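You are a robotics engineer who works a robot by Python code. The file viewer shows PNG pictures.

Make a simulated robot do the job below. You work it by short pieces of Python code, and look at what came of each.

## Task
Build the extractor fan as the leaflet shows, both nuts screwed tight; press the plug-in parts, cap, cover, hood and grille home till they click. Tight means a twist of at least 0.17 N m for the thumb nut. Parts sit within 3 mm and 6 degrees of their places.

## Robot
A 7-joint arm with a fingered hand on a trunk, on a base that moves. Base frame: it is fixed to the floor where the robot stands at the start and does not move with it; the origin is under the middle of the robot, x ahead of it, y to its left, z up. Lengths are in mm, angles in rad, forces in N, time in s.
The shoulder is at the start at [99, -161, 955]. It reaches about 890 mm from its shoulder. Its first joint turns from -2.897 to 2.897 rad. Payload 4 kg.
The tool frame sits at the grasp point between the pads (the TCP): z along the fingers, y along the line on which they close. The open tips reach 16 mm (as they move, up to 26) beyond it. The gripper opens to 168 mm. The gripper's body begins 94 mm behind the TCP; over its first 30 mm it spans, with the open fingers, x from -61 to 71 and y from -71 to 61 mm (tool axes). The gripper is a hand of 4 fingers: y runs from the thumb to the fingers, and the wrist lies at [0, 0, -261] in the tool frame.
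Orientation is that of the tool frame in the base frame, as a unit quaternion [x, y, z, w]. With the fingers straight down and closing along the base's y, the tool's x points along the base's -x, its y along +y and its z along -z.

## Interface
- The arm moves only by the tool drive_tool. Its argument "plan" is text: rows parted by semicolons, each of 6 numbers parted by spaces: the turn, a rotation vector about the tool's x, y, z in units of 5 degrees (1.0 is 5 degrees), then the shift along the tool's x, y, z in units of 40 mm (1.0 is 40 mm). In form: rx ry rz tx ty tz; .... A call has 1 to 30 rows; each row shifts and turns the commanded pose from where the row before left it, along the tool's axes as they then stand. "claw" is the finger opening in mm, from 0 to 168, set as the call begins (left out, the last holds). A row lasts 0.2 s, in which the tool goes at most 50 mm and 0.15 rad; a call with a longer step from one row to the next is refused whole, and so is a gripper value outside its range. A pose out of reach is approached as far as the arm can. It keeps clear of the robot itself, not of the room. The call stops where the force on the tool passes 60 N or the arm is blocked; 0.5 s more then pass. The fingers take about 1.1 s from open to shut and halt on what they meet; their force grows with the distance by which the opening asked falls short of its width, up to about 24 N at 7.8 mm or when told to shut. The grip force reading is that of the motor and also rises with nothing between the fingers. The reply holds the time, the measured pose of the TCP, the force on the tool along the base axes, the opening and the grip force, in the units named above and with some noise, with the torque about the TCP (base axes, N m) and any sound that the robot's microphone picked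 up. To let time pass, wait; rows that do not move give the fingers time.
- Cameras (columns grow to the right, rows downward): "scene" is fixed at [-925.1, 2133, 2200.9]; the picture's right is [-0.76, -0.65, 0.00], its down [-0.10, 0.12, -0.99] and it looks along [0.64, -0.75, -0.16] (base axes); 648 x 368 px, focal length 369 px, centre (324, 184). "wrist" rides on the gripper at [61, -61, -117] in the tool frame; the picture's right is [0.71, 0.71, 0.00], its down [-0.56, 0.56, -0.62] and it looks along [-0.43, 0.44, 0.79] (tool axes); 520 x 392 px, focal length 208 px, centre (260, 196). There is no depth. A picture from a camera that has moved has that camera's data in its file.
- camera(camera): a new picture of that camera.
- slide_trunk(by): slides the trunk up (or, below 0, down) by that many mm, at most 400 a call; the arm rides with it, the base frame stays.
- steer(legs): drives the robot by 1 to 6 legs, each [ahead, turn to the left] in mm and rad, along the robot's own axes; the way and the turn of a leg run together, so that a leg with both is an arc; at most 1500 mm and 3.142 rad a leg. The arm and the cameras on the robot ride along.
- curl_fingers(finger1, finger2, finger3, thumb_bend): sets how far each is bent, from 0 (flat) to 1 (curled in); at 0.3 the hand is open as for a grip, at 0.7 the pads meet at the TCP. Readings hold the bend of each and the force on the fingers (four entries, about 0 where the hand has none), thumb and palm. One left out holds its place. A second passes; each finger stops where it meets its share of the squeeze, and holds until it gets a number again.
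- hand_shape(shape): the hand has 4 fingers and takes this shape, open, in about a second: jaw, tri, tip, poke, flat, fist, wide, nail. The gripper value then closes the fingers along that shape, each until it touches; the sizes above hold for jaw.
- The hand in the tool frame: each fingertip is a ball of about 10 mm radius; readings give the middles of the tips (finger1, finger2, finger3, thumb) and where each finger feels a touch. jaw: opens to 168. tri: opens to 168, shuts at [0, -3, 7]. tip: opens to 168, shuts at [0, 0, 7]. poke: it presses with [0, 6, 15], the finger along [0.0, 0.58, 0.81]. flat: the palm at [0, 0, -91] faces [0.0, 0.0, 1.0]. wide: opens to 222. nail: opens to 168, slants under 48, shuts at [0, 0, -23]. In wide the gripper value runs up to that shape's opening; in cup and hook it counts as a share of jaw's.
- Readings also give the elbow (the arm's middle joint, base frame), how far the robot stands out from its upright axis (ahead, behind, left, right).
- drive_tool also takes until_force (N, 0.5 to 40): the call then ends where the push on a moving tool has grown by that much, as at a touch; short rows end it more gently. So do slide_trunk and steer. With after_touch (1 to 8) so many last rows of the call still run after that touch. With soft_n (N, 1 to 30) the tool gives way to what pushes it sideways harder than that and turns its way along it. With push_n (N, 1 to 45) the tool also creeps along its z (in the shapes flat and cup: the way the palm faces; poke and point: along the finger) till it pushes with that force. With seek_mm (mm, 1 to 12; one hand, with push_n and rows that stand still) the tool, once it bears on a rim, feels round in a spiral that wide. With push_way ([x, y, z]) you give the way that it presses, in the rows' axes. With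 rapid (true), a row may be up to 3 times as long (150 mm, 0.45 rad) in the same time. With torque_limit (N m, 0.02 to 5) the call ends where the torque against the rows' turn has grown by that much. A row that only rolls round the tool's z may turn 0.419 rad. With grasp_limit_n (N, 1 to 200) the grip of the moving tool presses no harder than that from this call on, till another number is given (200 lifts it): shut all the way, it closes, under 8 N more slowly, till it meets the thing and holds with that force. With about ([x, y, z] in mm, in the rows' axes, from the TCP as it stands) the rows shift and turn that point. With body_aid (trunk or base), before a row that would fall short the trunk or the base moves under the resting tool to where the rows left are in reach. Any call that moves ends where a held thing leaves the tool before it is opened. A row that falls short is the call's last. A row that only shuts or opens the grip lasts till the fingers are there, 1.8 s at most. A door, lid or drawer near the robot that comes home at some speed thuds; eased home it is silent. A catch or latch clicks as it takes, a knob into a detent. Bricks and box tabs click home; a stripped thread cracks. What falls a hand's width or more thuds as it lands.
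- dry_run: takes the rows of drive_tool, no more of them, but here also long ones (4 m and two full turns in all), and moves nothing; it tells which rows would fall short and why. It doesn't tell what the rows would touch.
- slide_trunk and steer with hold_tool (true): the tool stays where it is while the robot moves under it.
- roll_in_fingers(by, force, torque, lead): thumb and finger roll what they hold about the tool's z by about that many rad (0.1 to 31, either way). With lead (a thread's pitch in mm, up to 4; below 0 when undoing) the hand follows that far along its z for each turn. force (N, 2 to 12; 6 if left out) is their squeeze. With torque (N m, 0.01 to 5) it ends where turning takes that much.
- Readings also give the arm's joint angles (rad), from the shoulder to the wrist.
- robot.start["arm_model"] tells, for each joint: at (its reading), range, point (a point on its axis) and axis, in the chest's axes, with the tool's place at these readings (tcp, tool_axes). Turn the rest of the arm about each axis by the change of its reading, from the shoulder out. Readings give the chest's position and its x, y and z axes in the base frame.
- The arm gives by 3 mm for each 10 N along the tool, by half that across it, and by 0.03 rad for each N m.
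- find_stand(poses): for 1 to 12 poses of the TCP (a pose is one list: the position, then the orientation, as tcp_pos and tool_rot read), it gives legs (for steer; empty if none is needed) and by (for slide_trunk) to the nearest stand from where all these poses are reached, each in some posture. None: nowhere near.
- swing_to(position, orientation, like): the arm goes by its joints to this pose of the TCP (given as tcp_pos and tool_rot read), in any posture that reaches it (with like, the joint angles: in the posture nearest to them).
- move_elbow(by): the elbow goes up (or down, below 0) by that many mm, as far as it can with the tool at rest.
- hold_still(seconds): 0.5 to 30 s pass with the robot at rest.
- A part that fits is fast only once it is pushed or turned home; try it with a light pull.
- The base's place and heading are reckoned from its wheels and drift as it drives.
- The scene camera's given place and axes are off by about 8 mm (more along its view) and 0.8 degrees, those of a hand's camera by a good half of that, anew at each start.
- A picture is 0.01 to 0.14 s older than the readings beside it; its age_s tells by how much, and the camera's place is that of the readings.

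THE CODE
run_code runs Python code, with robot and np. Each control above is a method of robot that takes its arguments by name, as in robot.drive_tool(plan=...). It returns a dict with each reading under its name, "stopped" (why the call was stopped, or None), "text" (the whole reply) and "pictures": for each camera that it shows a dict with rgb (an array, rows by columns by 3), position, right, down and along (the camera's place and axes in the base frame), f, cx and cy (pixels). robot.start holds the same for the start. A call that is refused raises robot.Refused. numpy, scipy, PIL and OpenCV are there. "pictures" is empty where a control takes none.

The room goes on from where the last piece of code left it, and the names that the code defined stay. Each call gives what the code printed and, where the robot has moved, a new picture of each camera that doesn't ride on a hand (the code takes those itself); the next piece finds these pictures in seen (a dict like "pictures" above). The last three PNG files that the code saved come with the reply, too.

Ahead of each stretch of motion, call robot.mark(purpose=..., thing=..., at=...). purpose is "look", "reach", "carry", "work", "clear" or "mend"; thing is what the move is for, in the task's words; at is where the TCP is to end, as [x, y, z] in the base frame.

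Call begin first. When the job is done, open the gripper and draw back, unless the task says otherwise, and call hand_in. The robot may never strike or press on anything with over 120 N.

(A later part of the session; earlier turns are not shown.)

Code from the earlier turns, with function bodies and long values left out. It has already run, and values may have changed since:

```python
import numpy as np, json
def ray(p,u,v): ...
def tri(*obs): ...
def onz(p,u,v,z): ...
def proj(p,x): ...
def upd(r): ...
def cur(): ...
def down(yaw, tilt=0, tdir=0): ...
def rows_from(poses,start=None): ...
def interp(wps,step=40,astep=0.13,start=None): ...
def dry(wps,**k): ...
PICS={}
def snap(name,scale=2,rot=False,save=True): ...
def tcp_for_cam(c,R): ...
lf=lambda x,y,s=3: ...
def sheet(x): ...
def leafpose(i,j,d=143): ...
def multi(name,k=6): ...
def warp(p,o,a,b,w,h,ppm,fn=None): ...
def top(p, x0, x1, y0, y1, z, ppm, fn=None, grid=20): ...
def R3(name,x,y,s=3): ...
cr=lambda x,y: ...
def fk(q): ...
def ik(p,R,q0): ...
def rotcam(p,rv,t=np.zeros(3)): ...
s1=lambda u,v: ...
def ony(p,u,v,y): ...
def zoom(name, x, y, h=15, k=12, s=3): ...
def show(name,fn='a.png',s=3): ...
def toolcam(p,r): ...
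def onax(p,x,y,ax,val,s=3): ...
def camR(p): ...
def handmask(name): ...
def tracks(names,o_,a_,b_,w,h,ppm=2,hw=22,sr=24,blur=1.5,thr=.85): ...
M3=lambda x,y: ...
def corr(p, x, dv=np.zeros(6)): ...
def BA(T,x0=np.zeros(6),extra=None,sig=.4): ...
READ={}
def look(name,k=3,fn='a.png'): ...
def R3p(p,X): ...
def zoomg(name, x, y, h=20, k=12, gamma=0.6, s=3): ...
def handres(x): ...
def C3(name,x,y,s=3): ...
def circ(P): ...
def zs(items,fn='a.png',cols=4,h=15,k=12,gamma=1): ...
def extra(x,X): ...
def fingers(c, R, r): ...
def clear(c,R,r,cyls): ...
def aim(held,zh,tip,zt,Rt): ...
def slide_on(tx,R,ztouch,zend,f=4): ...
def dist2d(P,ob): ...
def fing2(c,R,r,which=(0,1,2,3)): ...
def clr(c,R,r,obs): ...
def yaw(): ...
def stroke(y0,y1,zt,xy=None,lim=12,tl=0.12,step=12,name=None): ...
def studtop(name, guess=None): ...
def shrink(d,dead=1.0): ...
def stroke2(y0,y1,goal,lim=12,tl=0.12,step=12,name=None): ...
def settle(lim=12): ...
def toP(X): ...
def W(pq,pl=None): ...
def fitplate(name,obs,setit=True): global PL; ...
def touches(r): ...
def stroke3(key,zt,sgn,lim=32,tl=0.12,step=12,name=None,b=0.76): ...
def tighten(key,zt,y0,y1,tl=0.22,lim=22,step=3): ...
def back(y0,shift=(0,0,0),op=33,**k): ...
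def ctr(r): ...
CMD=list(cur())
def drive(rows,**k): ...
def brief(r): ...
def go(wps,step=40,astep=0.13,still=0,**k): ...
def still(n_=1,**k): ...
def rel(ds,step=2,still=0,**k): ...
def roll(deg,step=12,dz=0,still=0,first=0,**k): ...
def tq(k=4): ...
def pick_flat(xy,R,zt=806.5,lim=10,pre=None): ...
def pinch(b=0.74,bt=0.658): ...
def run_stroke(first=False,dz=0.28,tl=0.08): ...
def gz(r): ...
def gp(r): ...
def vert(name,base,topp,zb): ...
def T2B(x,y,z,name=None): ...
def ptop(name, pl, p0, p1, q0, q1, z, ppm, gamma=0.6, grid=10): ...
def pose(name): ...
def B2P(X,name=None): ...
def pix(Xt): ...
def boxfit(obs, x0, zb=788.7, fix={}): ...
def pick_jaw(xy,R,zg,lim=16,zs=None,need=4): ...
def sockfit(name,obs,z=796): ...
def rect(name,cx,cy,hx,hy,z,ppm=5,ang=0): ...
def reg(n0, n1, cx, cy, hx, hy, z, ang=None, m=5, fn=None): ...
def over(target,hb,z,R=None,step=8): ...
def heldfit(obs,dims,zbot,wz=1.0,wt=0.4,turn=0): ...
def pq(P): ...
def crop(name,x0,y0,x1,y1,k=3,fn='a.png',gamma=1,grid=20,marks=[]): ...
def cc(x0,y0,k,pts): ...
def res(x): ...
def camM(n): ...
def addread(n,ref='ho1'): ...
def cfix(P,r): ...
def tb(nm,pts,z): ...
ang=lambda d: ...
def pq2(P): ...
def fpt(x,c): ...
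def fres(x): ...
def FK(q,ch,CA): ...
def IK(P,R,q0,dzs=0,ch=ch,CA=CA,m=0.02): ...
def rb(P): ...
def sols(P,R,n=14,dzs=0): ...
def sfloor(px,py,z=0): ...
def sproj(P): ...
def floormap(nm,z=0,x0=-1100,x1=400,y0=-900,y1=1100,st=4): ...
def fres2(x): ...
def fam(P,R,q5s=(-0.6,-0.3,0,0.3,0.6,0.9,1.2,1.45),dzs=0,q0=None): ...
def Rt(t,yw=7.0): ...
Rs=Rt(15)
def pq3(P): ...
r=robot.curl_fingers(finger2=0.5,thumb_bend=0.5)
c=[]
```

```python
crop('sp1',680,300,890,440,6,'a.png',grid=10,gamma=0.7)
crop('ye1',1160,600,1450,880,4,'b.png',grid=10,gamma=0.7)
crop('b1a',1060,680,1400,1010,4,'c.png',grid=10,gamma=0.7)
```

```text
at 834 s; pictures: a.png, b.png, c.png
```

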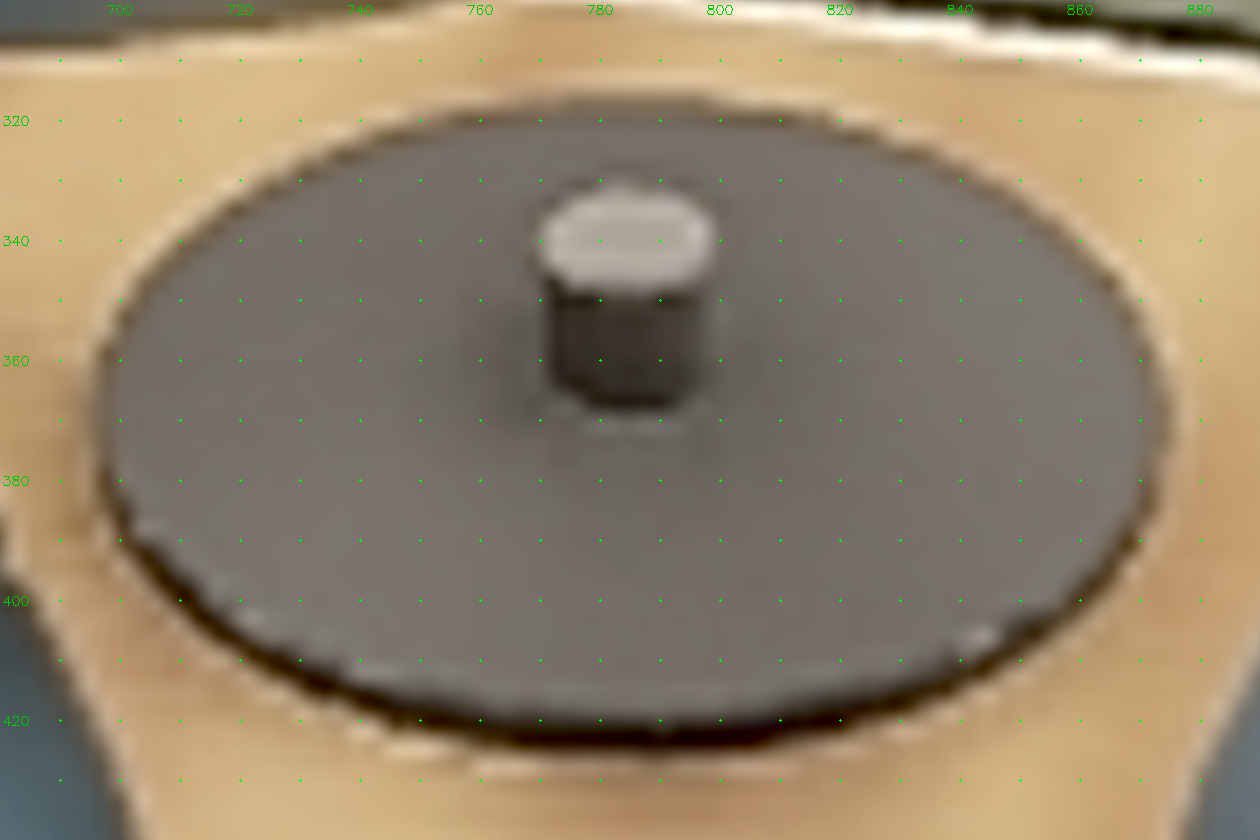

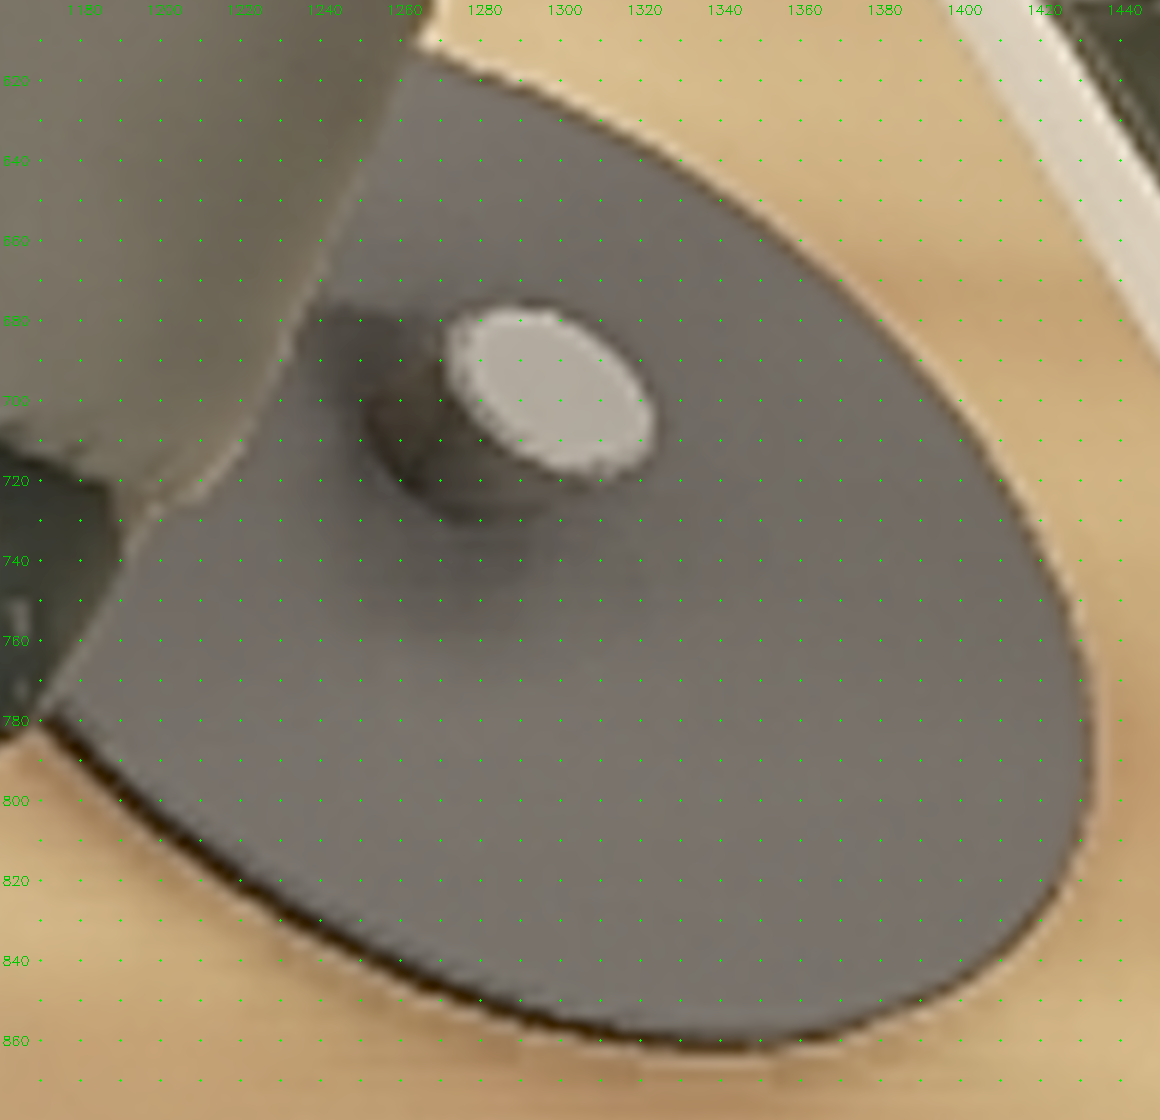

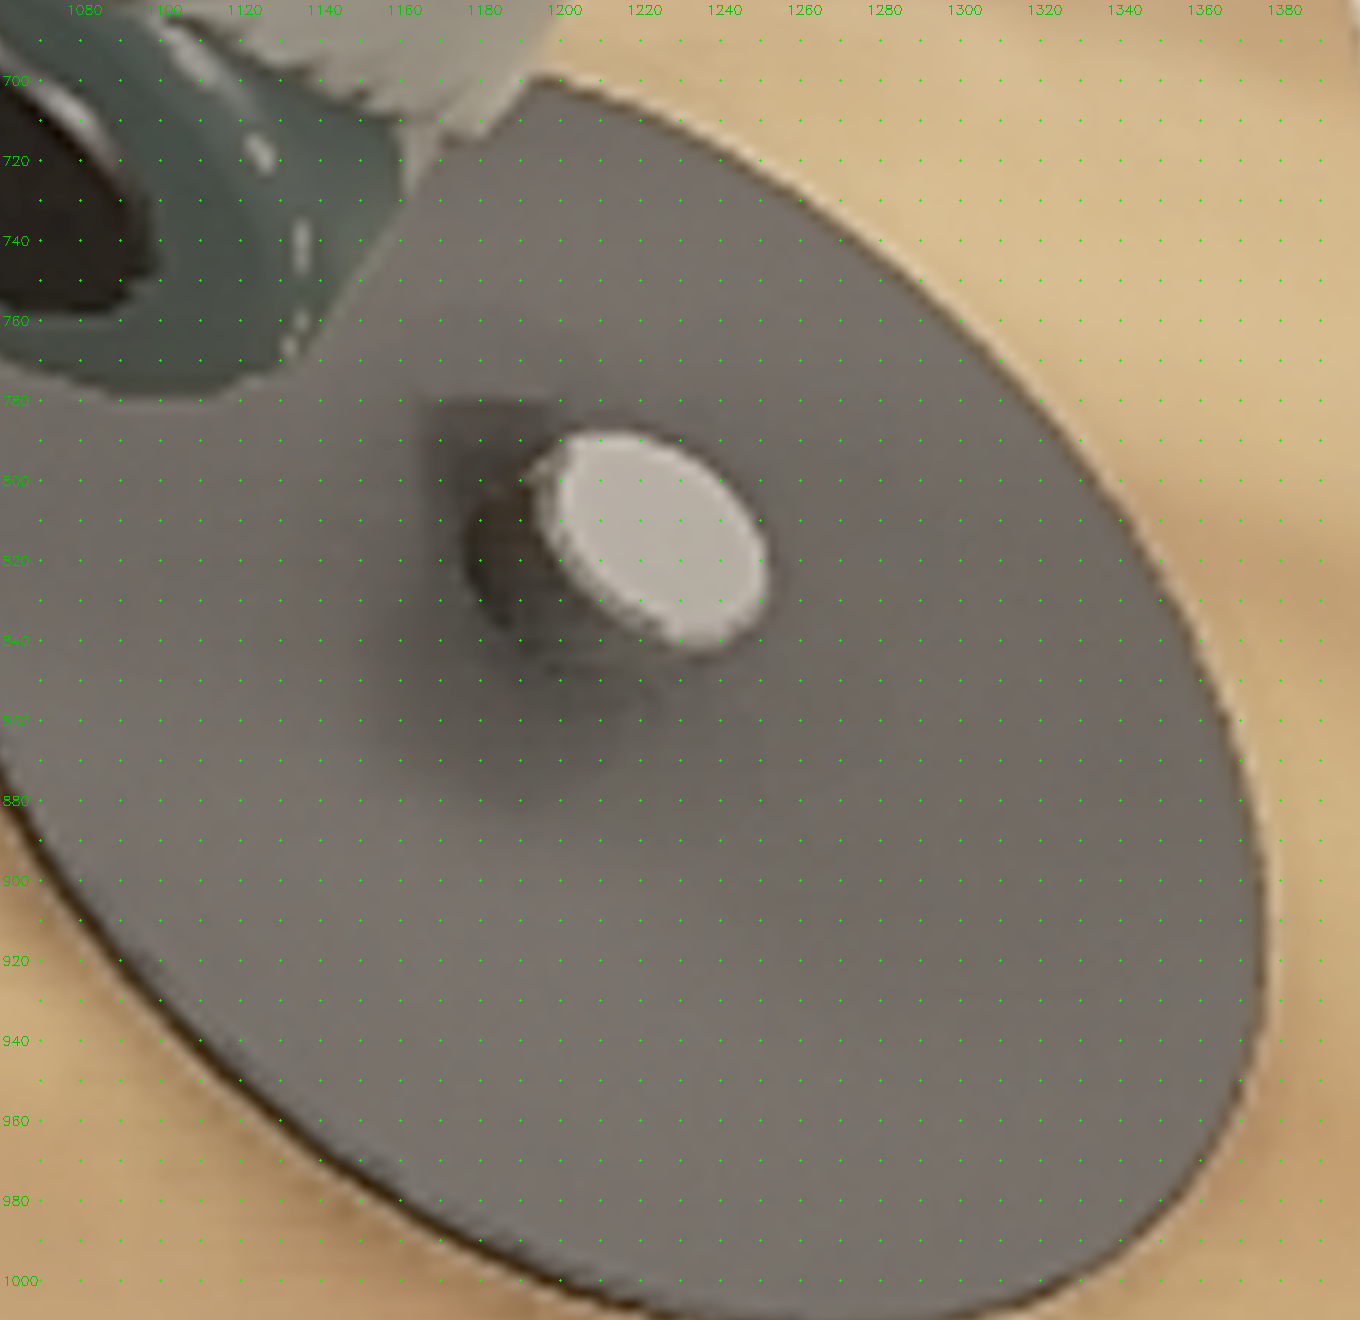

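```python
print('knob top',tri(C3('sp1',784.5,339.7),C3('ye1',1297.5,698.5),C3('b1a',1223,815)))
for zt in (791.5,793):
    print(zt,circ(tb('sp1',[(696,370),(875,370),(785,316),(788,419.5),(730,331),(845,330)],zt)),circ(tb('ye1',[(1270,614),(1360,663),(1433,780),(1400,847),(1340,859),(1240,829)],zt)),circ(tb('b1a',[(1200,699),(1300,758),(1376,910),(1340,990),(1200,999),(1100,927)],zt)))
for zt in (803,806,809):
    print('knob',zt,circ(tb('sp1',[(770,340),(799,340),(784.5,331),(784.5,348.5)],zt)),circ(tb('ye1',[(1271,688),(1290,677),(1324,707),(1308,720)],zt)),circ(tb('b1a',[(1193,806),(1212,788),(1252,822),(1235,842)],zt)))
print('base',circ(tb('sp1',[(771,360),(798,360),(785,368.5)],792)), tb('sp1',[(788,425)],788.7),tb('sp1',[(788,419.5)],792))
```

```text
knob top (array([ 530.1, -508.1,  807.1]), [0.5, 0.2, 0.4])
791.5 (array([ 530.4, -510.8,   50.1]), np.float64(2.0)) (array([ 531.3, -508.8,   50.3]), np.float64(0.2)) (array([ 530.4, -507.8,   50.4]), np.float64(0.4))
793 (array([ 529.4, -508.6,   49.7]), np.float64(2.0)) (array([ 530.2, -507.8,   49.9]), np.float64(0.2)) (array([ 529.5, -507.2,   50. ]), np.float64(0.4))
knob 803 (array([ 533.9, -515.4,    8.5]), np.float64(0.4)) (array([ 533.3, -511. ,    8.5]), np.float64(0.1)) (array([ 531.5, -509.2,    8.4]), np.float64(0.1))
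knob 806 (array([ 531.8, -510.8,    8.3]), np.float64(0.4)) (array([ 531. , -508.8,    8.4]), np.float64(0.1)) (array([ 529.6, -507.9,    8.3]), np.float64(0.1))
knob 809 (array([ 529.7, -506.2,    8.2]), np.float64(0.4)) (array([ 528.7, -506.6,    8.2]), np.float64(0.1)) (array([ 527.7, -506.6,    8.2]), np.float64(0.1))
base (array([ 532.5, -512.5,    7.7]), np.float64(0.0)) [[ 508.51964265 -464.82202736]] [[ 508.65373695 -465.02142535]]
at 834 s; pictures: none, as the robot has not moved
```

```python
for n_ in ['b2d','b2e','b2f','b2g','b2h','b1b','b3a','b4a','s3a','n1a','n1b','n1c','n2a','n2b','sp1','sp2','sp3','sp4','sp5','sp6','sp7','sp8','sp9','im2','im3','cp2','cp3']:
    if n_ in READ and 'bend' in READ[n_]:
        r_=READ[n_]; print(n_,r_['shape'],r_['tcp_pos'],r_['opening'],r_['finger forces'],r_['fingertips'][1],r_['touch'] if 'touch' in r_ else '')
```

```text
b2d jaw [638.8, -545.0, 879.9] 32.6 [0.0, 0.0, 0.0, 0.0, 0.1, 0.0] [0.8, 25.5, 7.1] 
b2e jaw [639.9, -561.0, 822.6] 32.6 [0.1, 0.3, 0.0, 0.0, 0.0, 0.1] [0.8, 25.5, 7.1] [None, [4.6, 53.0, -16.9], None, None]
b2f jaw [640.2, -562.2, 806.9] 33.3 [0.1, 0.3, 0.0, 0.0, 0.1, 0.1] [0.0, 26.6, 6.4] 
b2g jaw [640.2, -562.3, 806.8] 14.3 [9.3, 9.7, 9.9, 0.1, 9.2, 0.0] [0.1, 16.8, 5.8] [[9.2, 0.2, 6.3], [0.6, 9.3, 6.9], [-9.8, 1.1, 6.8], [-0.7, -8.2, 6.6]]
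b2h jaw [640.1, -564.2, 835.8] 14.3 [9.4, 9.8, 9.8, 0.1, 9.3, 0.0] [0.1, 16.8, 5.8] [[7.4, -0.4, 6.6], [-0.2, 8.9, 7.0], [-10.3, 1.0, 6.7], [-1.3, -8.3, 5.8]]
b1b jaw [486.2, -379.2, 806.0] 26.9 [0.0, 0.0, 0.1, 0.1, 0.4, 0.0] [0.1, 23.5, 6.2] [None, None, None, [-1.9, -24.1, 17.7]]
b3a jaw [844.7, -440.4, 892.5] 28.7 [0.0, 0.1, 0.1, 0.1, 0.1, 0.1] [0.3, 23.9, 6.8] 
b4a jaw [864.1, -432.3, 864.2] 27.4 [0.0, 0.0, 0.0, 0.0, 0.0, 0.0] [0.4, 24.2, 6.5] 
s3a jaw [424.0, 235.8, 867.5] 14.5 [8.7, 8.2, 10.0, 0.0, 8.3, 0.0] [-0.3, 15.9, 6.0] [[9.4, 0.1, 5.8], [-0.1, 9.3, 6.3], [-9.3, -0.3, 5.0], [-0.8, -7.7, 5.5]]
n1a jaw [452.0, -260.8, 867.8] 34.1 [0.0, 0.1, 0.0, 0.1, 0.1, 0.1] [0.4, 25.6, 5.3] 
n1b jaw [453.9, -260.2, 806.6] 21.9 [11.1, 10.2, 10.5, 0.1, 10.4, 0.0] [-0.6, 18.7, 6.1] [[11.6, 0.7, 6.8], [0.2, 12.9, 5.9], [-13.3, -0.3, 6.3], [0.0, -11.7, 5.0]]
n1c jaw [428.2, 234.1, 864.4] 21.8 [10.3, 10.2, 10.5, 0.0, 9.6, 0.0] [-0.6, 18.7, 6.1] [[12.7, 0.0, 6.2], [0.1, 13.2, 6.9], [-12.6, 0.1, 6.2], [-0.1, -11.3, 5.3]]
n2a jaw [492.5, -419.5, 873.7] 35.3 [0.1, 0.0, 0.0, 0.1, 0.1, 0.0] [-0.7, 26.4, 6.1] 
n2b jaw [429.2, 125.7, 862.9] 21.0 [10.2, 11.5, 10.7, 0.1, 9.7, 0.1] [0.3, 19.7, 5.7] [[12.5, 0.5, 6.1], [-0.4, 12.7, 6.1], [-12.4, 0.4, 6.1], [-0.3, -11.4, 6.0]]
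sp1 jaw [434.7, -300.4, 877.4] 30.8 [0.0, 0.0, 0.0, 0.0, 0.1, 0.0] [0.1, 23.8, 6.5] 
sp2 jaw [436.9, -299.6, 809.2] 9.8 [5.1, 6.3, 3.9, 0.0, 7.3, 0.1] [0.1, 14.1, 7.3] [[7.0, -0.4, 11.2], [-0.2, 8.0, 11.9], [-7.6, -0.2, 10.1], [-0.2, -7.4, 9.4]]
sp3 jaw [436.9, -299.4, 816.9] 11.9 [4.6, 4.5, 4.6, 0.0, 4.3, 0.0] [-0.3, 13.8, 5.7] [[8.1, 0.0, 9.0], [-0.2, 7.7, 8.8], [-8.2, 0.7, 9.2], [0.5, -7.3, 8.7]]
sp4 jaw [436.0, -298.5, 855.8] 0.1 [0.0, 0.0, 0.0, 0.1, 0.0, 0.0] [-0.3, 11.3, 8.1] 
sp5 jaw [432.0, -297.6, 812.3] 25.2 [0.0, 0.0, 0.0, 0.1, 0.0, 0.0] [0.3, 20.8, 6.3] 
sp6 jaw [429.7, -299.1, 812.2] 25.2 [0.0, 0.0, 0.0, 0.1, 0.2, 0.0] [0.0, 21.5, 6.4] 
sp7 jaw [430.6, -298.6, 808.6] 22.9 [0.4, 0.1, 0.4, 0.0, 0.0, 0.0] [0.4, 16.0, 3.8] [[7.3, 0.4, 7.6], None, [-7.6, -0.1, 7.3], None]
sp8 jaw [433.5, 166.8, 909.1] 22.9 [0.3, 0.0, 0.2, 0.0, 0.0, 0.0] [0.4, 16.0, 3.8] [[6.9, -0.1, 8.2], None, [-7.6, 0.5, 7.8], None]
sp9 jaw [426.9, 180.3, 903.5] 22.9 [0.3, 0.1, 0.3, 0.1, 0.1, 0.1] [0.4, 16.0, 3.8] [[7.9, 0.4, 8.0], None, [-8.0, -0.3, 7.8], None]
im2 jaw [426.0, 179.5, 920.5] 14.9 [12.4, 13.0, 13.1, 0.1, 12.5, 0.1] [-0.3, 16.3, 5.9] [[9.0, 1.1, 6.1], [-0.8, 8.9, 5.7], [-8.5, -0.5, 6.3], [1.5, -8.1, 6.0]]
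im3 jaw [427.1, 180.4, 910.9] 14.2 [12.8, 12.5, 12.6, 0.1, 11.3, 0.0] [-0.3, 16.3, 5.9] [[8.2, 0.5, 6.2], [-0.5, 8.9, 6.5], [-9.5, -0.9, 5.4], [1.6, -8.3, 6.3]]
cp2 jaw [430.3, 167.1, 911.7] 16.6 [17.0, 14.5, 16.1, 0.0, 15.0, 0.0] [-0.5, 15.6, 4.5] [[9.5, 0.4, 5.5], [0.4, 9.9, 4.0], [-7.9, -0.4, 5.5], [0.0, -8.1, 4.6]]
cp3 jaw [426.5, 181.3, 902.3] 15.7 [17.0, 14.9, 15.8, 0.0, 14.6, 0.0] [-0.5, 15.6, 4.5] [[10.5, 0.4, 5.3], [0.4, 9.2, 4.5], [-8.3, -0.2, 5.1], [0.1, -7.8, 4.4]]
at 834 s; pictures: none, as the robot has not moved
```

```python
CMD[0]=cur()[0]
R0=down(-85)
wp1=[((412,283,922),Rs,22),((414,270,958),Rt(6),25)]
wp2=[((440,130,966),R0),((515,-420,905),R0),((527.5,-503,852),R0)]
t=dry(wp1+wp2)['text']
if 'every row' in t:
    robot.mark(purpose='clear',thing='flap',at=[414,270,958])
    r=go(wp1)
    look('fl12',fn='b.png')
    robot.mark(purpose='reach',thing='filter',at=[527.5,-503,810])
    r=go(wp2,claw=32,still=1); print(r['shape'],r['fingertips'])
    look('fi1')
```

```text
26 every row is in reach
fingertips at the last pose, as now bent (base frame): [[522.0, -405.0, 844.0], [574.0, -498.0, 841.0], [542.0, -625.0, 861.0], [481.0, -506.0, 842.0]]
ok | 835.2 [414.1, 270.7, 957.6] [-0.2, 0.0, -0.1] [-0.02, 0.02, 0.02] 95.0 0.2 | yaw -83.1 tilt -6.0 -0.9 | off [ 0.1  0.5 -0.3] | ff [0.0, 0.0, 0.1, 0.1, 0.1]
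ok | 840.8 [529.0, -502.6, 852.0] [-0.7, -0.5, -0.5] [0.02, 0.03, 0.01] 32.7 0.1 | yaw -84.7 tilt 0.1 -0.2 | off [ 1.1  0.3 -0. ] | ff [0.1, 0.1, 0.1, 0.0, 0.1]
tip [[124.2, 0.3, -13.1], [-0.4, 25.8, 7.2], [-124.0, 0.3, -13.0], [-0.8, -24.4, 5.4]]
at 841 s; pictures: scene, b.png, a.png
```

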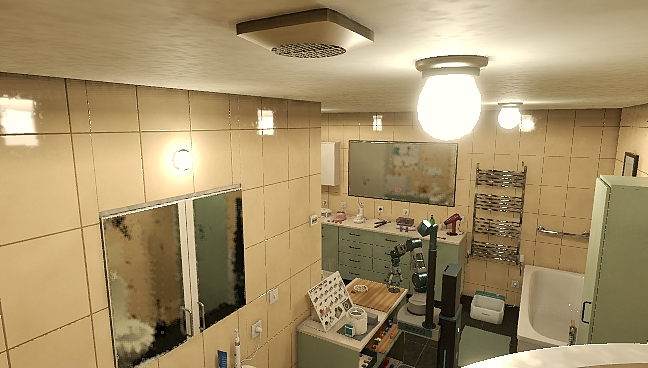

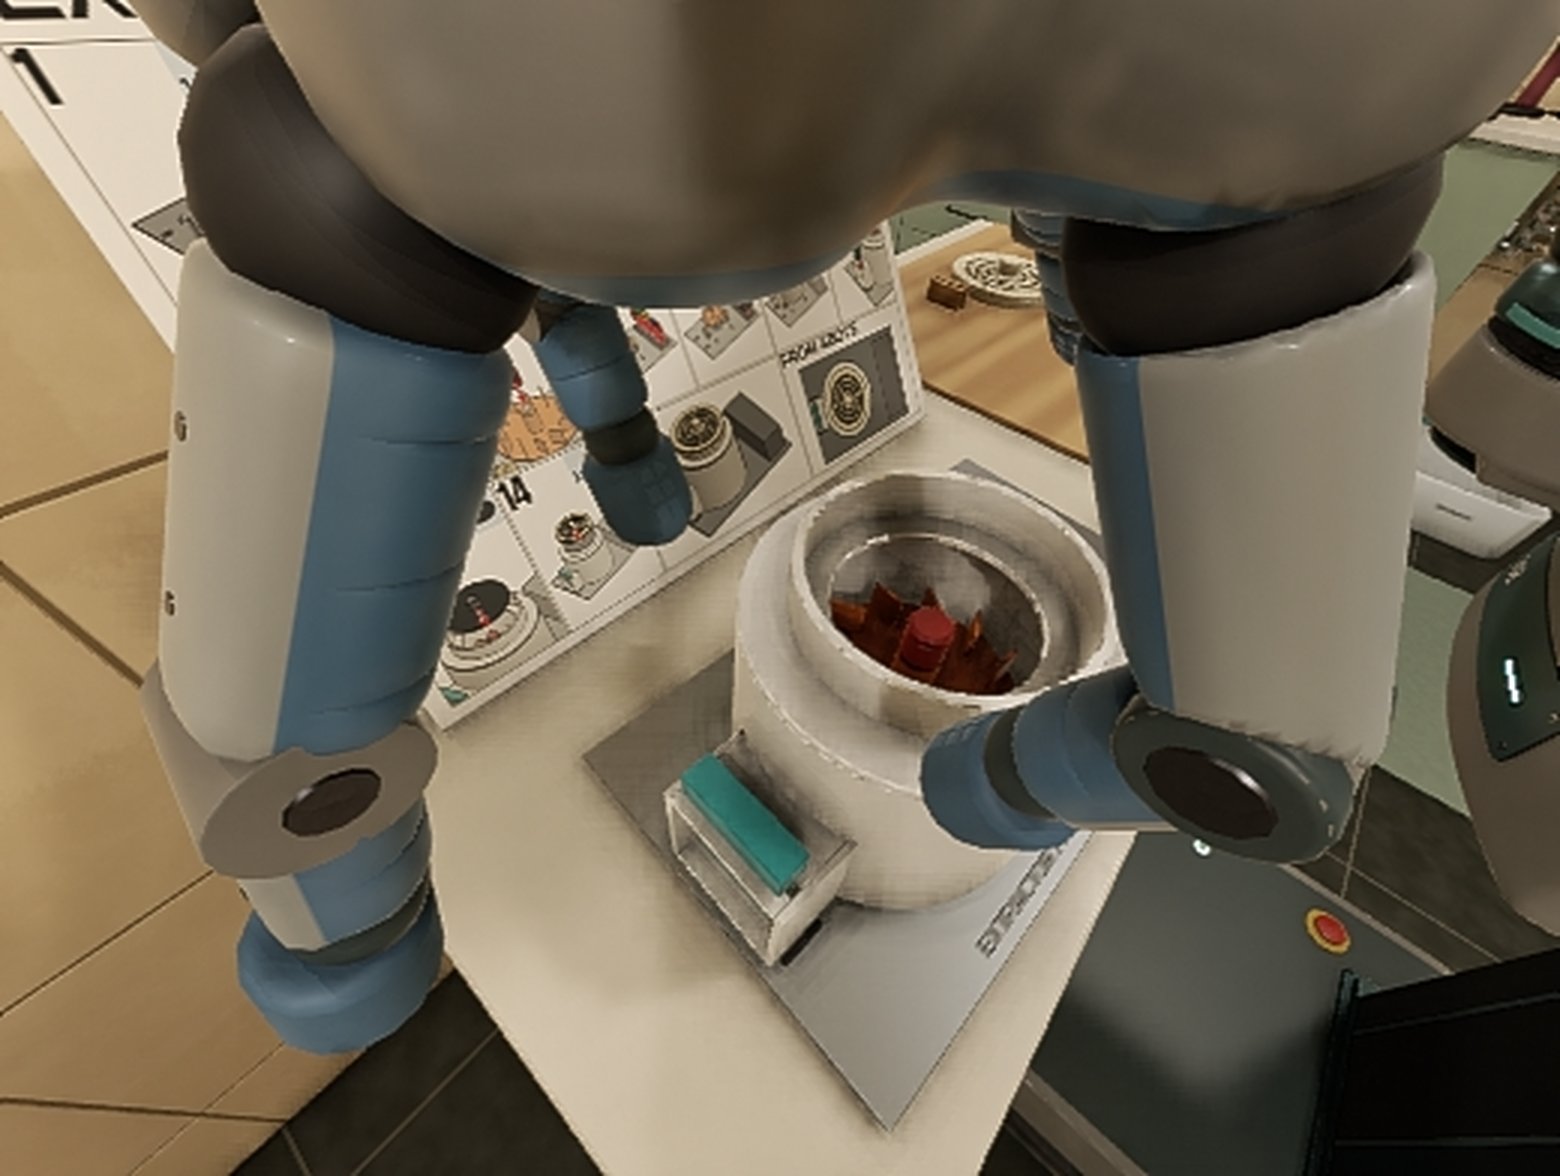

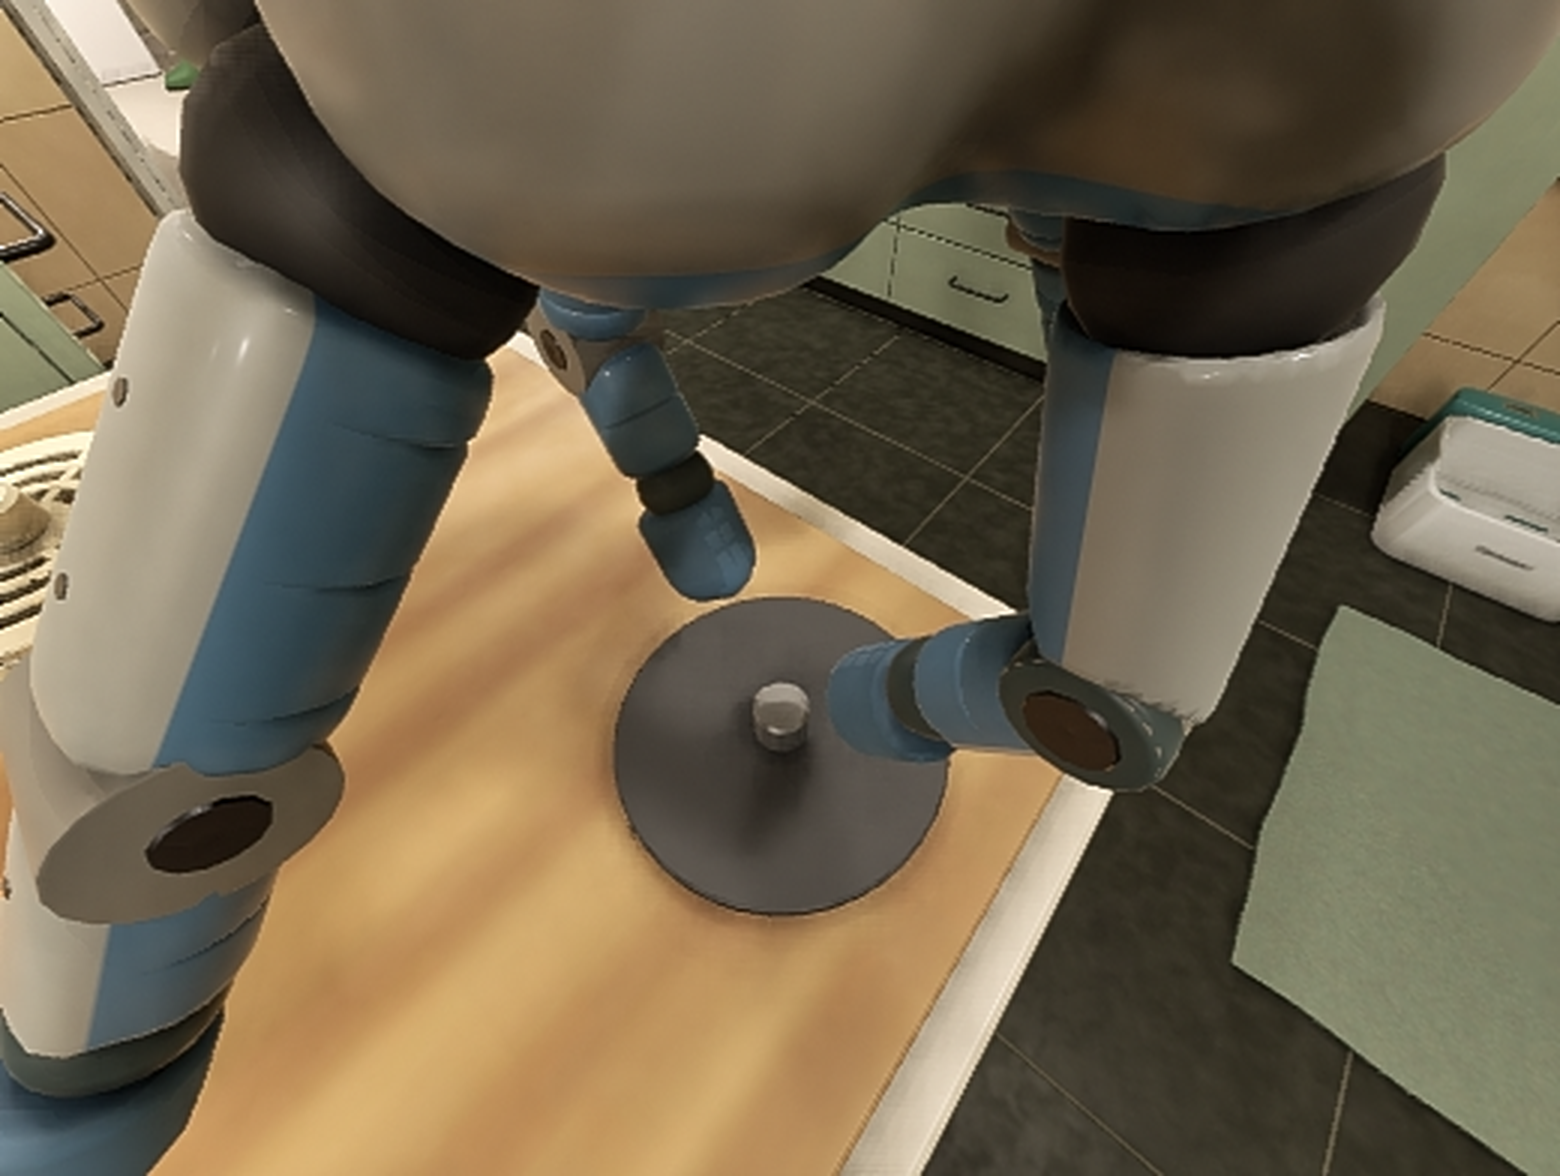

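```python
crop('fi1',600,580,970,930,3,'a.png',grid=20,gamma=0.7)
crop('fi1',730,665,830,770,10,'b.png',grid=10,gamma=0.7)
```

```text
at 841 s; pictures: a.png, b.png
```

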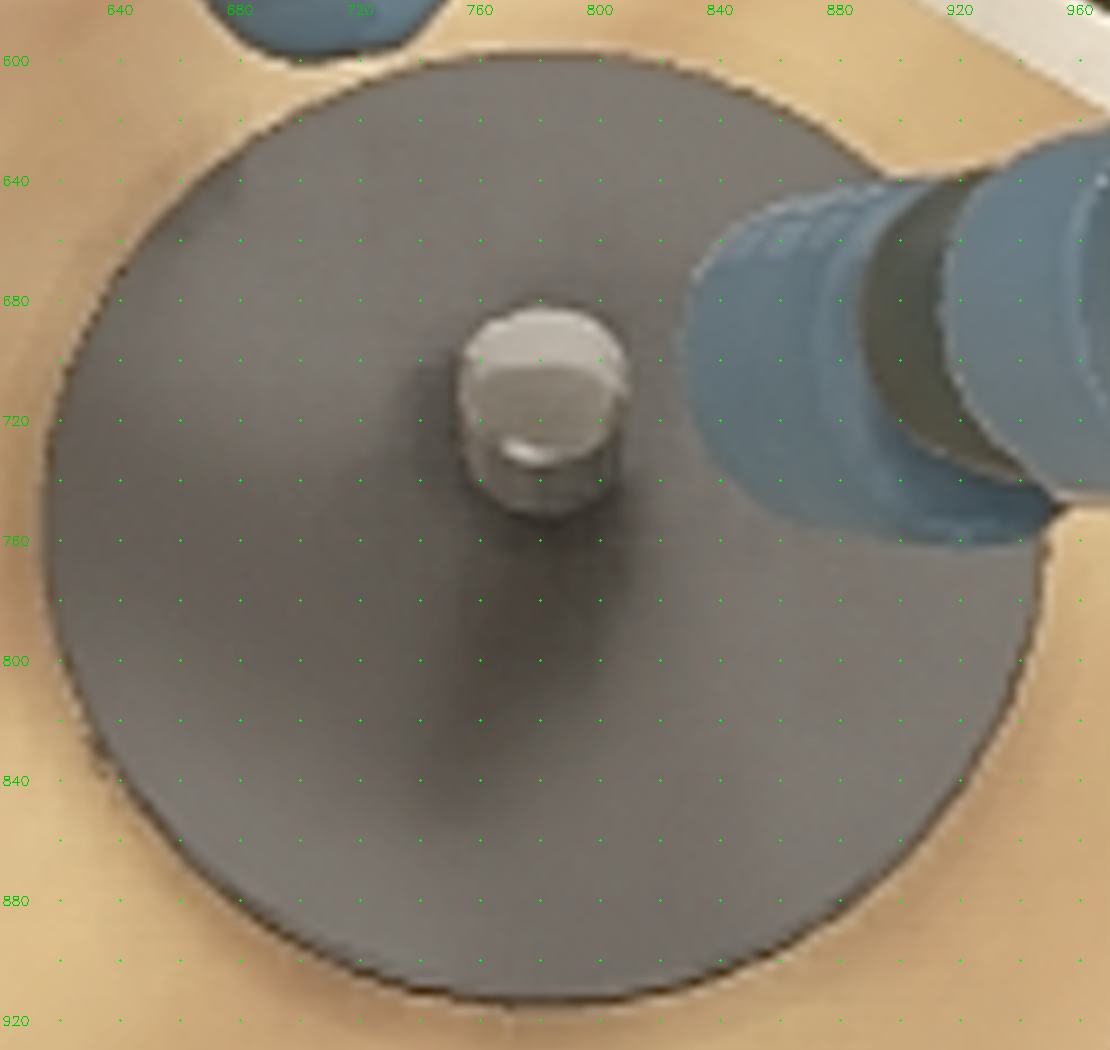

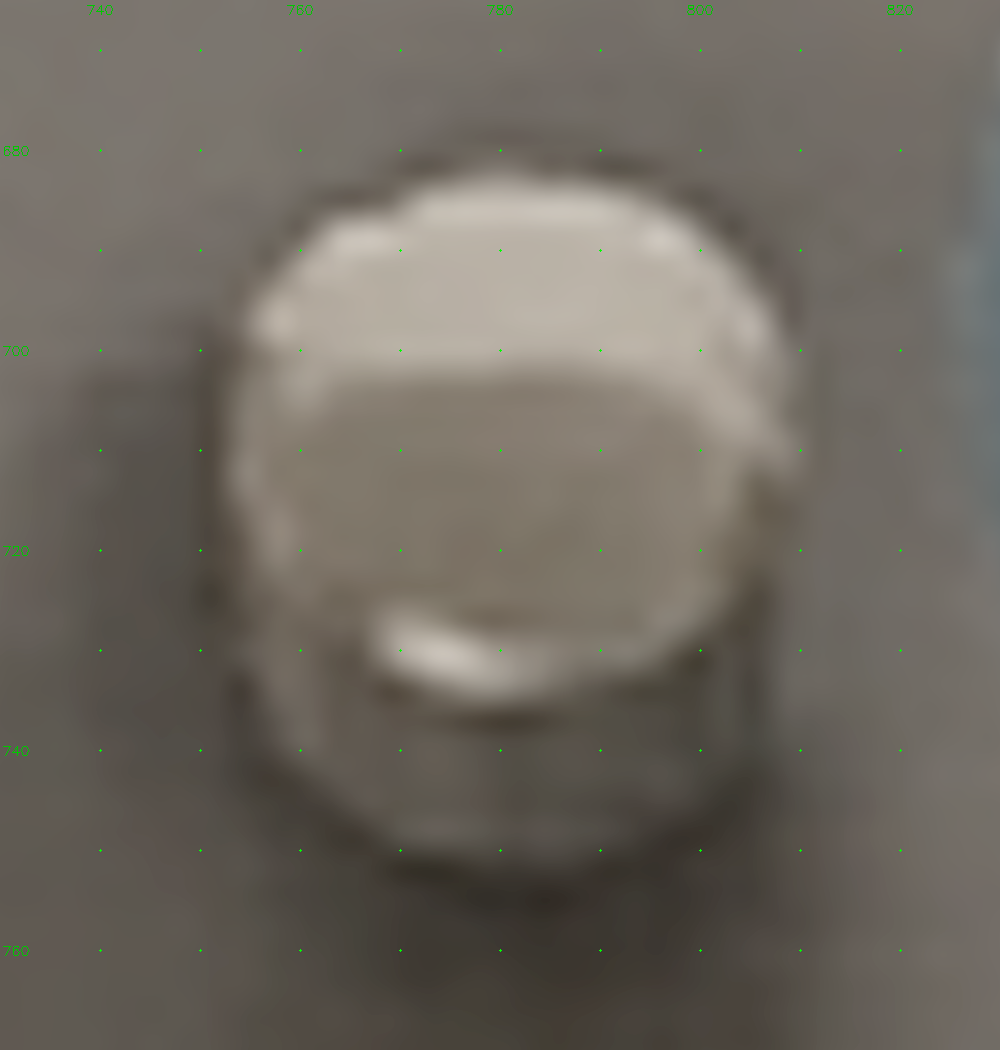

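```python
disc=cc(600,580,3,[(540,50),(43,520),(1046,570),(545,1002),(180,200),(860,155),(190,865),(900,860),(300,105)])
for z in (791,792,793): print(z,circ(tb('fi1',disc,z)))
kn=[(781,682),(752.5,709),(809.5,708),(781,735.5),(761,688),(801,688)]
for z in (804,805.5,807): print(z,circ(tb('fi1',kn,z)))
print('base',circ(tb('fi1',[(781,752),(754,728),(807,728)],792)))
crop('fl12',770,450,1140,730,4,'a.png',grid=20,gamma=1.3)
```

```text
791 (array([ 528.4, -500. ,   50.5]), np.float64(0.5))
792 (array([ 528. , -499.7,   50.2]), np.float64(0.5))
793 (array([ 527.7, -499.4,   49.9]), np.float64(0.5))
804 (array([ 529. , -500.4,    8.5]), np.float64(0.2))
805.5 (array([ 528.4, -499.9,    8.4]), np.float64(0.2))
807 (array([ 527.8, -499.5,    8.3]), np.float64(0.2))
base (array([ 528.8, -500. ,    8.1]), np.float64(0.0))
at 841 s; pictures: a.png
```

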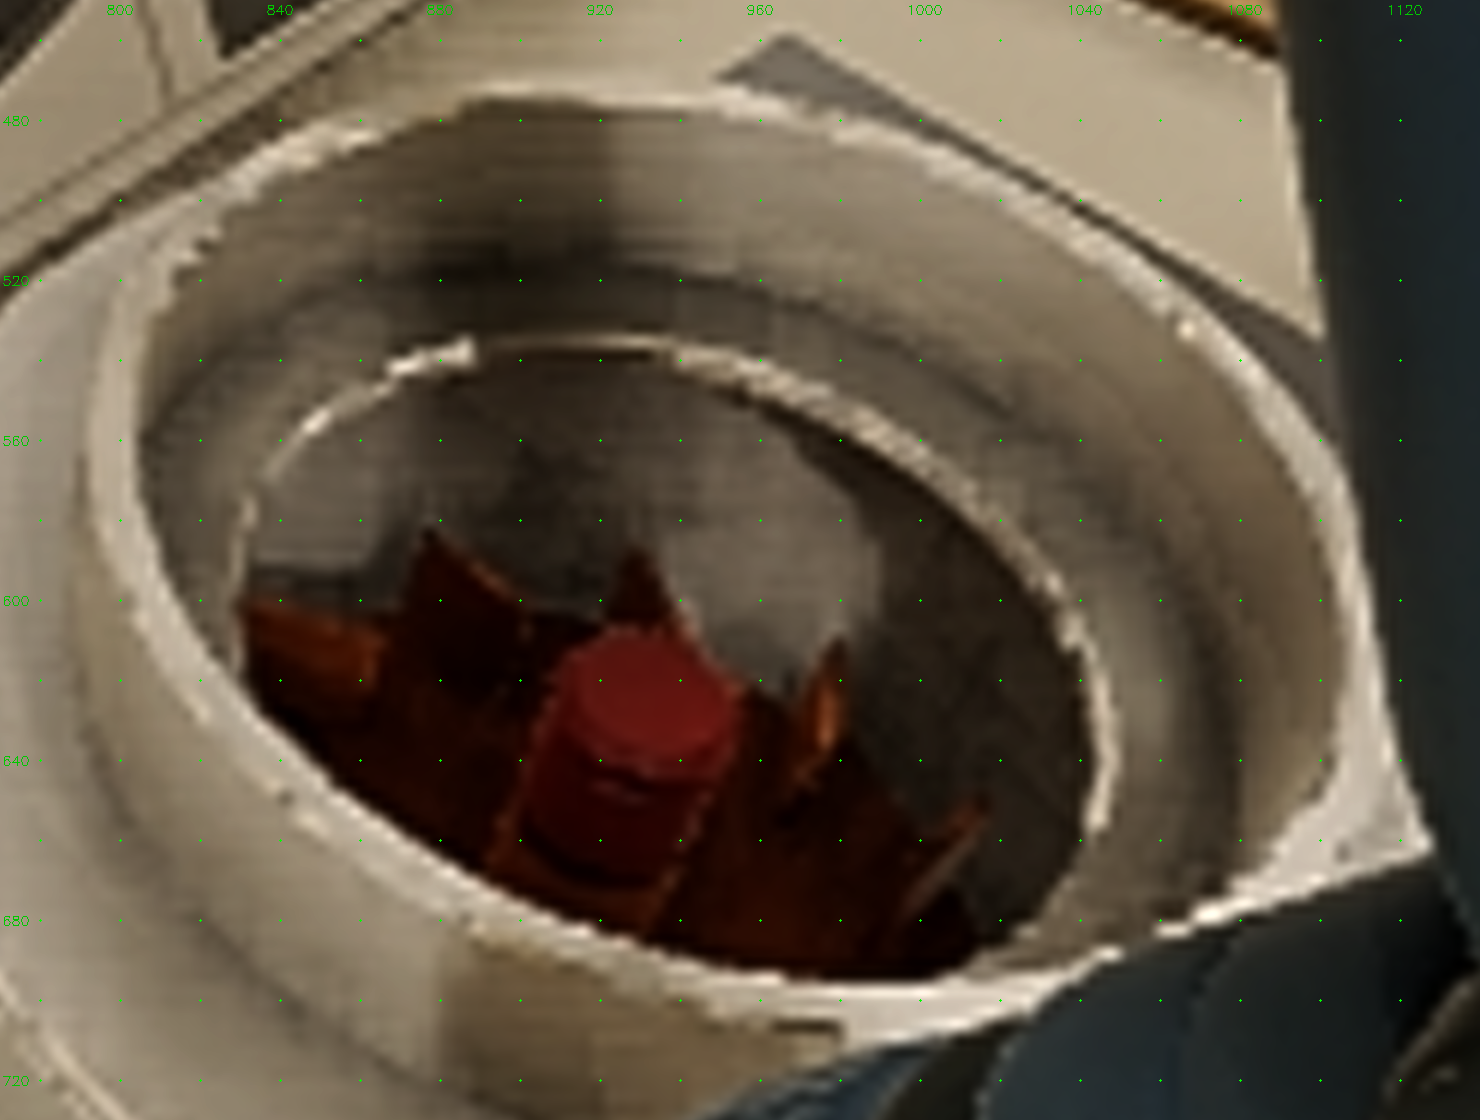

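```python
rimi=cc(770,450,4,[(560,102),(137,440),(1345,700),(850,983),(1100,265),(300,760),(1250,885),(250,205)])
for z in (912,914.3,916): print(z,circ(tb('fl12',rimi,z)))
FC=np.array([528.2,-499.8])
robot.mark(purpose='reach',thing='filter',at=[528.2,-499.8,809.5])
r=go([((FC[0]-0.5,FC[1],820),R0,12)],claw=28,grasp_limit_n=7)
d=FC-cur()[0][:2]
r=rel([(d[0],d[1],-5,2.5),(0,0,809.3-cur()[0][2]+5,1.5)],until_force=1.5)
print(FC-cur()[0][:2])
look('fi2')
```

```text
912 (array([422.6, 184.5,  52.7]), np.float64(0.6))
914.3 (array([421.5, 186.8,  52. ]), np.float64(0.6))
916 (array([420.6, 188.4,  51.4]), np.float64(0.6))
ok | 841.9 [529.6, -498.6, 820.5] [-0.7, 0.3, -1.2] [-0.03, -0.04, 0.0] 27.6 0.1 | yaw -84.7 tilt 0.1 -0.2 | off [1.3 0.8 0.3] | ff [0.0, 0.0, 0.0, 0.0, 0.0]
stopped in row 8: the force on the tool changed by as much as was asked | 843.9 [528.0, -501.2, 811.2] [-0.6, -0.2, 1.2] [0.02, 0.0, 0.01] 26.9 0.0 | yaw -84.7 tilt -0.1 -0.2 | off [ 1.1 -0.6  0. ] | ff [0.0, 0.0, 0.0, 0.5, 0.1]
     touch: [-, -, -, [1.7, -23.5, 18.1]]
[0.2 1.4]
at 844 s; pictures: scene, a.png
```

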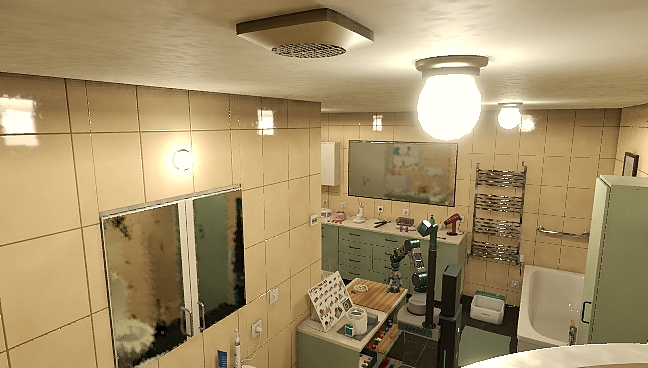

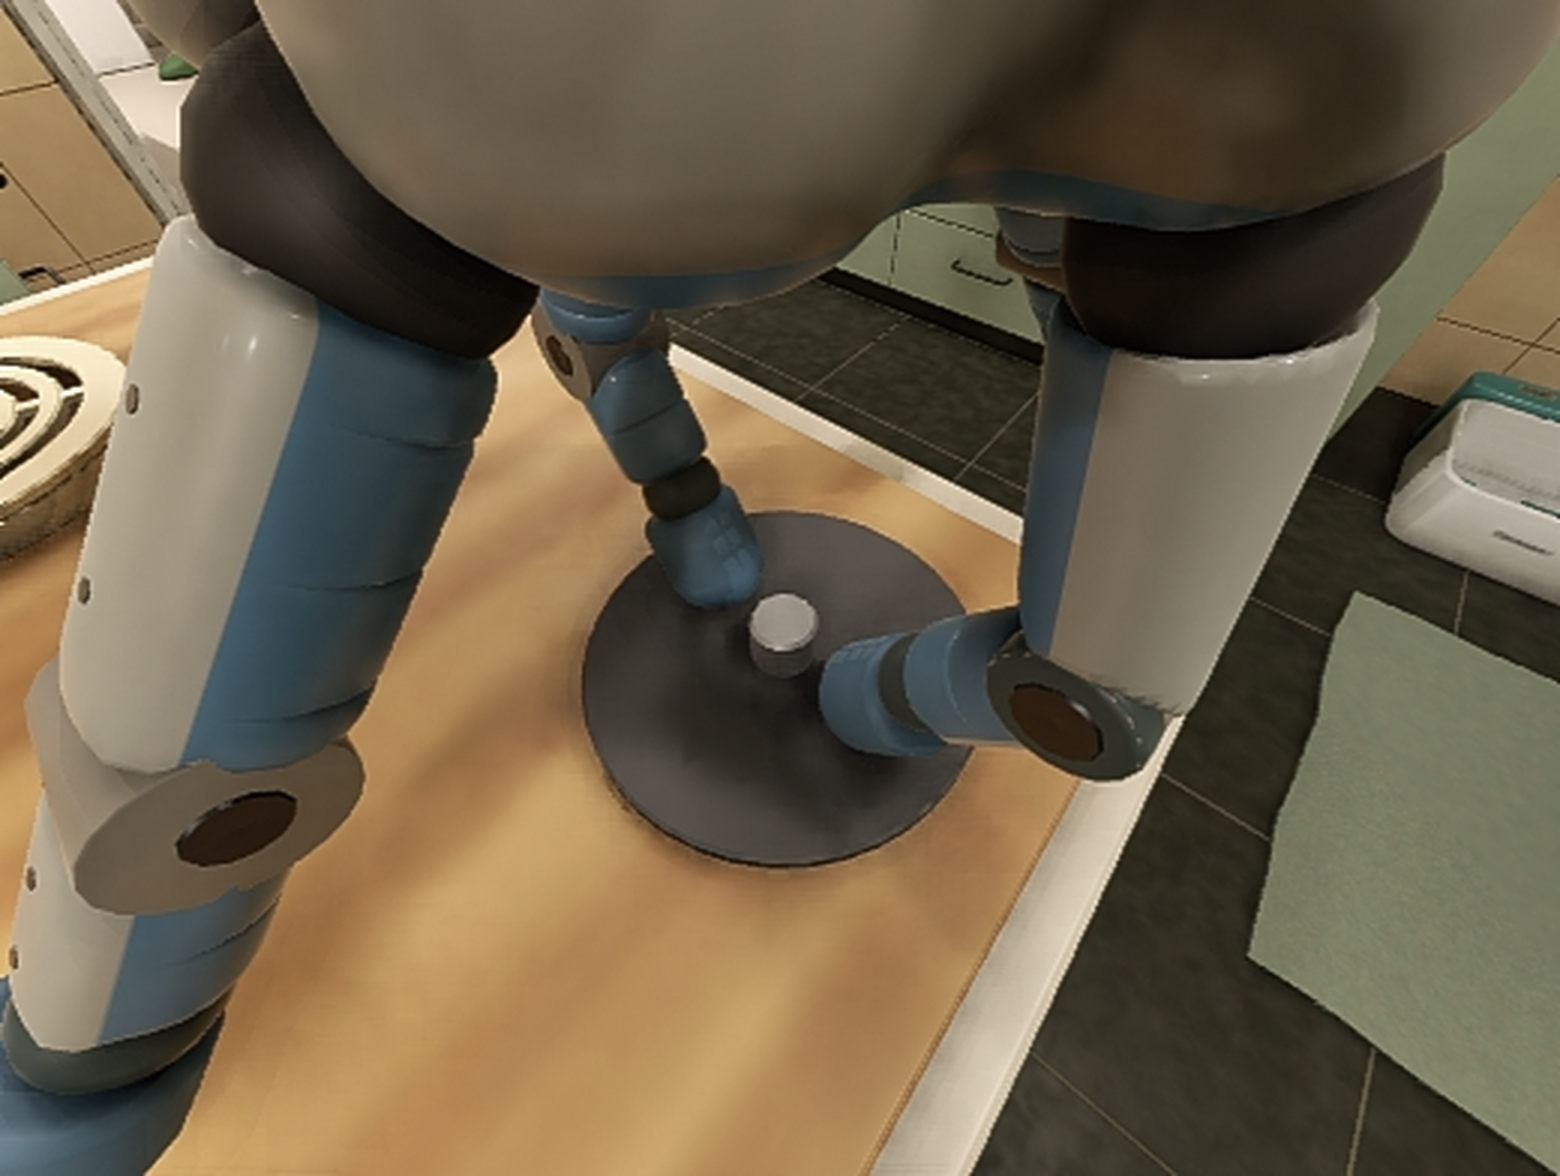

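```python
crop('fi2',730,575,840,690,9,'a.png',grid=10,gamma=0.7)
kn2=[(783.5,592.5),(749.5,622),(818,622),(783.5,650)]
c_,R_=cur()
for z in (805,806.5,808,809.5):
    a=circ(tb('fi2',kn2,z))[0]; print(z,a,circ(tb('fi1',kn,z))[0],np.round(R_.inv().apply(np.array([a[0],a[1],z])-c_),1))
d2=[(780,511),(582,690),(778,865),(640,570),(920,565),(640,822),(925,815)]
for z in (792,793.1): print(circ(tb('fi2',d2,z)))
```

```text
805 [ 528.8 -500.7    8.2] [ 528.6 -500.1    8.4] [0.4 0.8 6.2]
806.5 [ 528.  -500.1    8.1] [ 528.  -499.6    8.3] [1.1 0.1 4.7]
808 [ 527.2 -499.4    8. ] [ 527.4 -499.2    8.2] [ 1.9 -0.6  3.2]
809.5 [ 526.4 -498.7    7.9] [ 526.8 -498.7    8.2] [ 2.6 -1.4  1.7]
(array([ 527.5, -499.1,   49.8]), np.float64(1.4))
(array([ 526.9, -498.7,   49.4]), np.float64(1.4))
at 844 s; pictures: a.png
```

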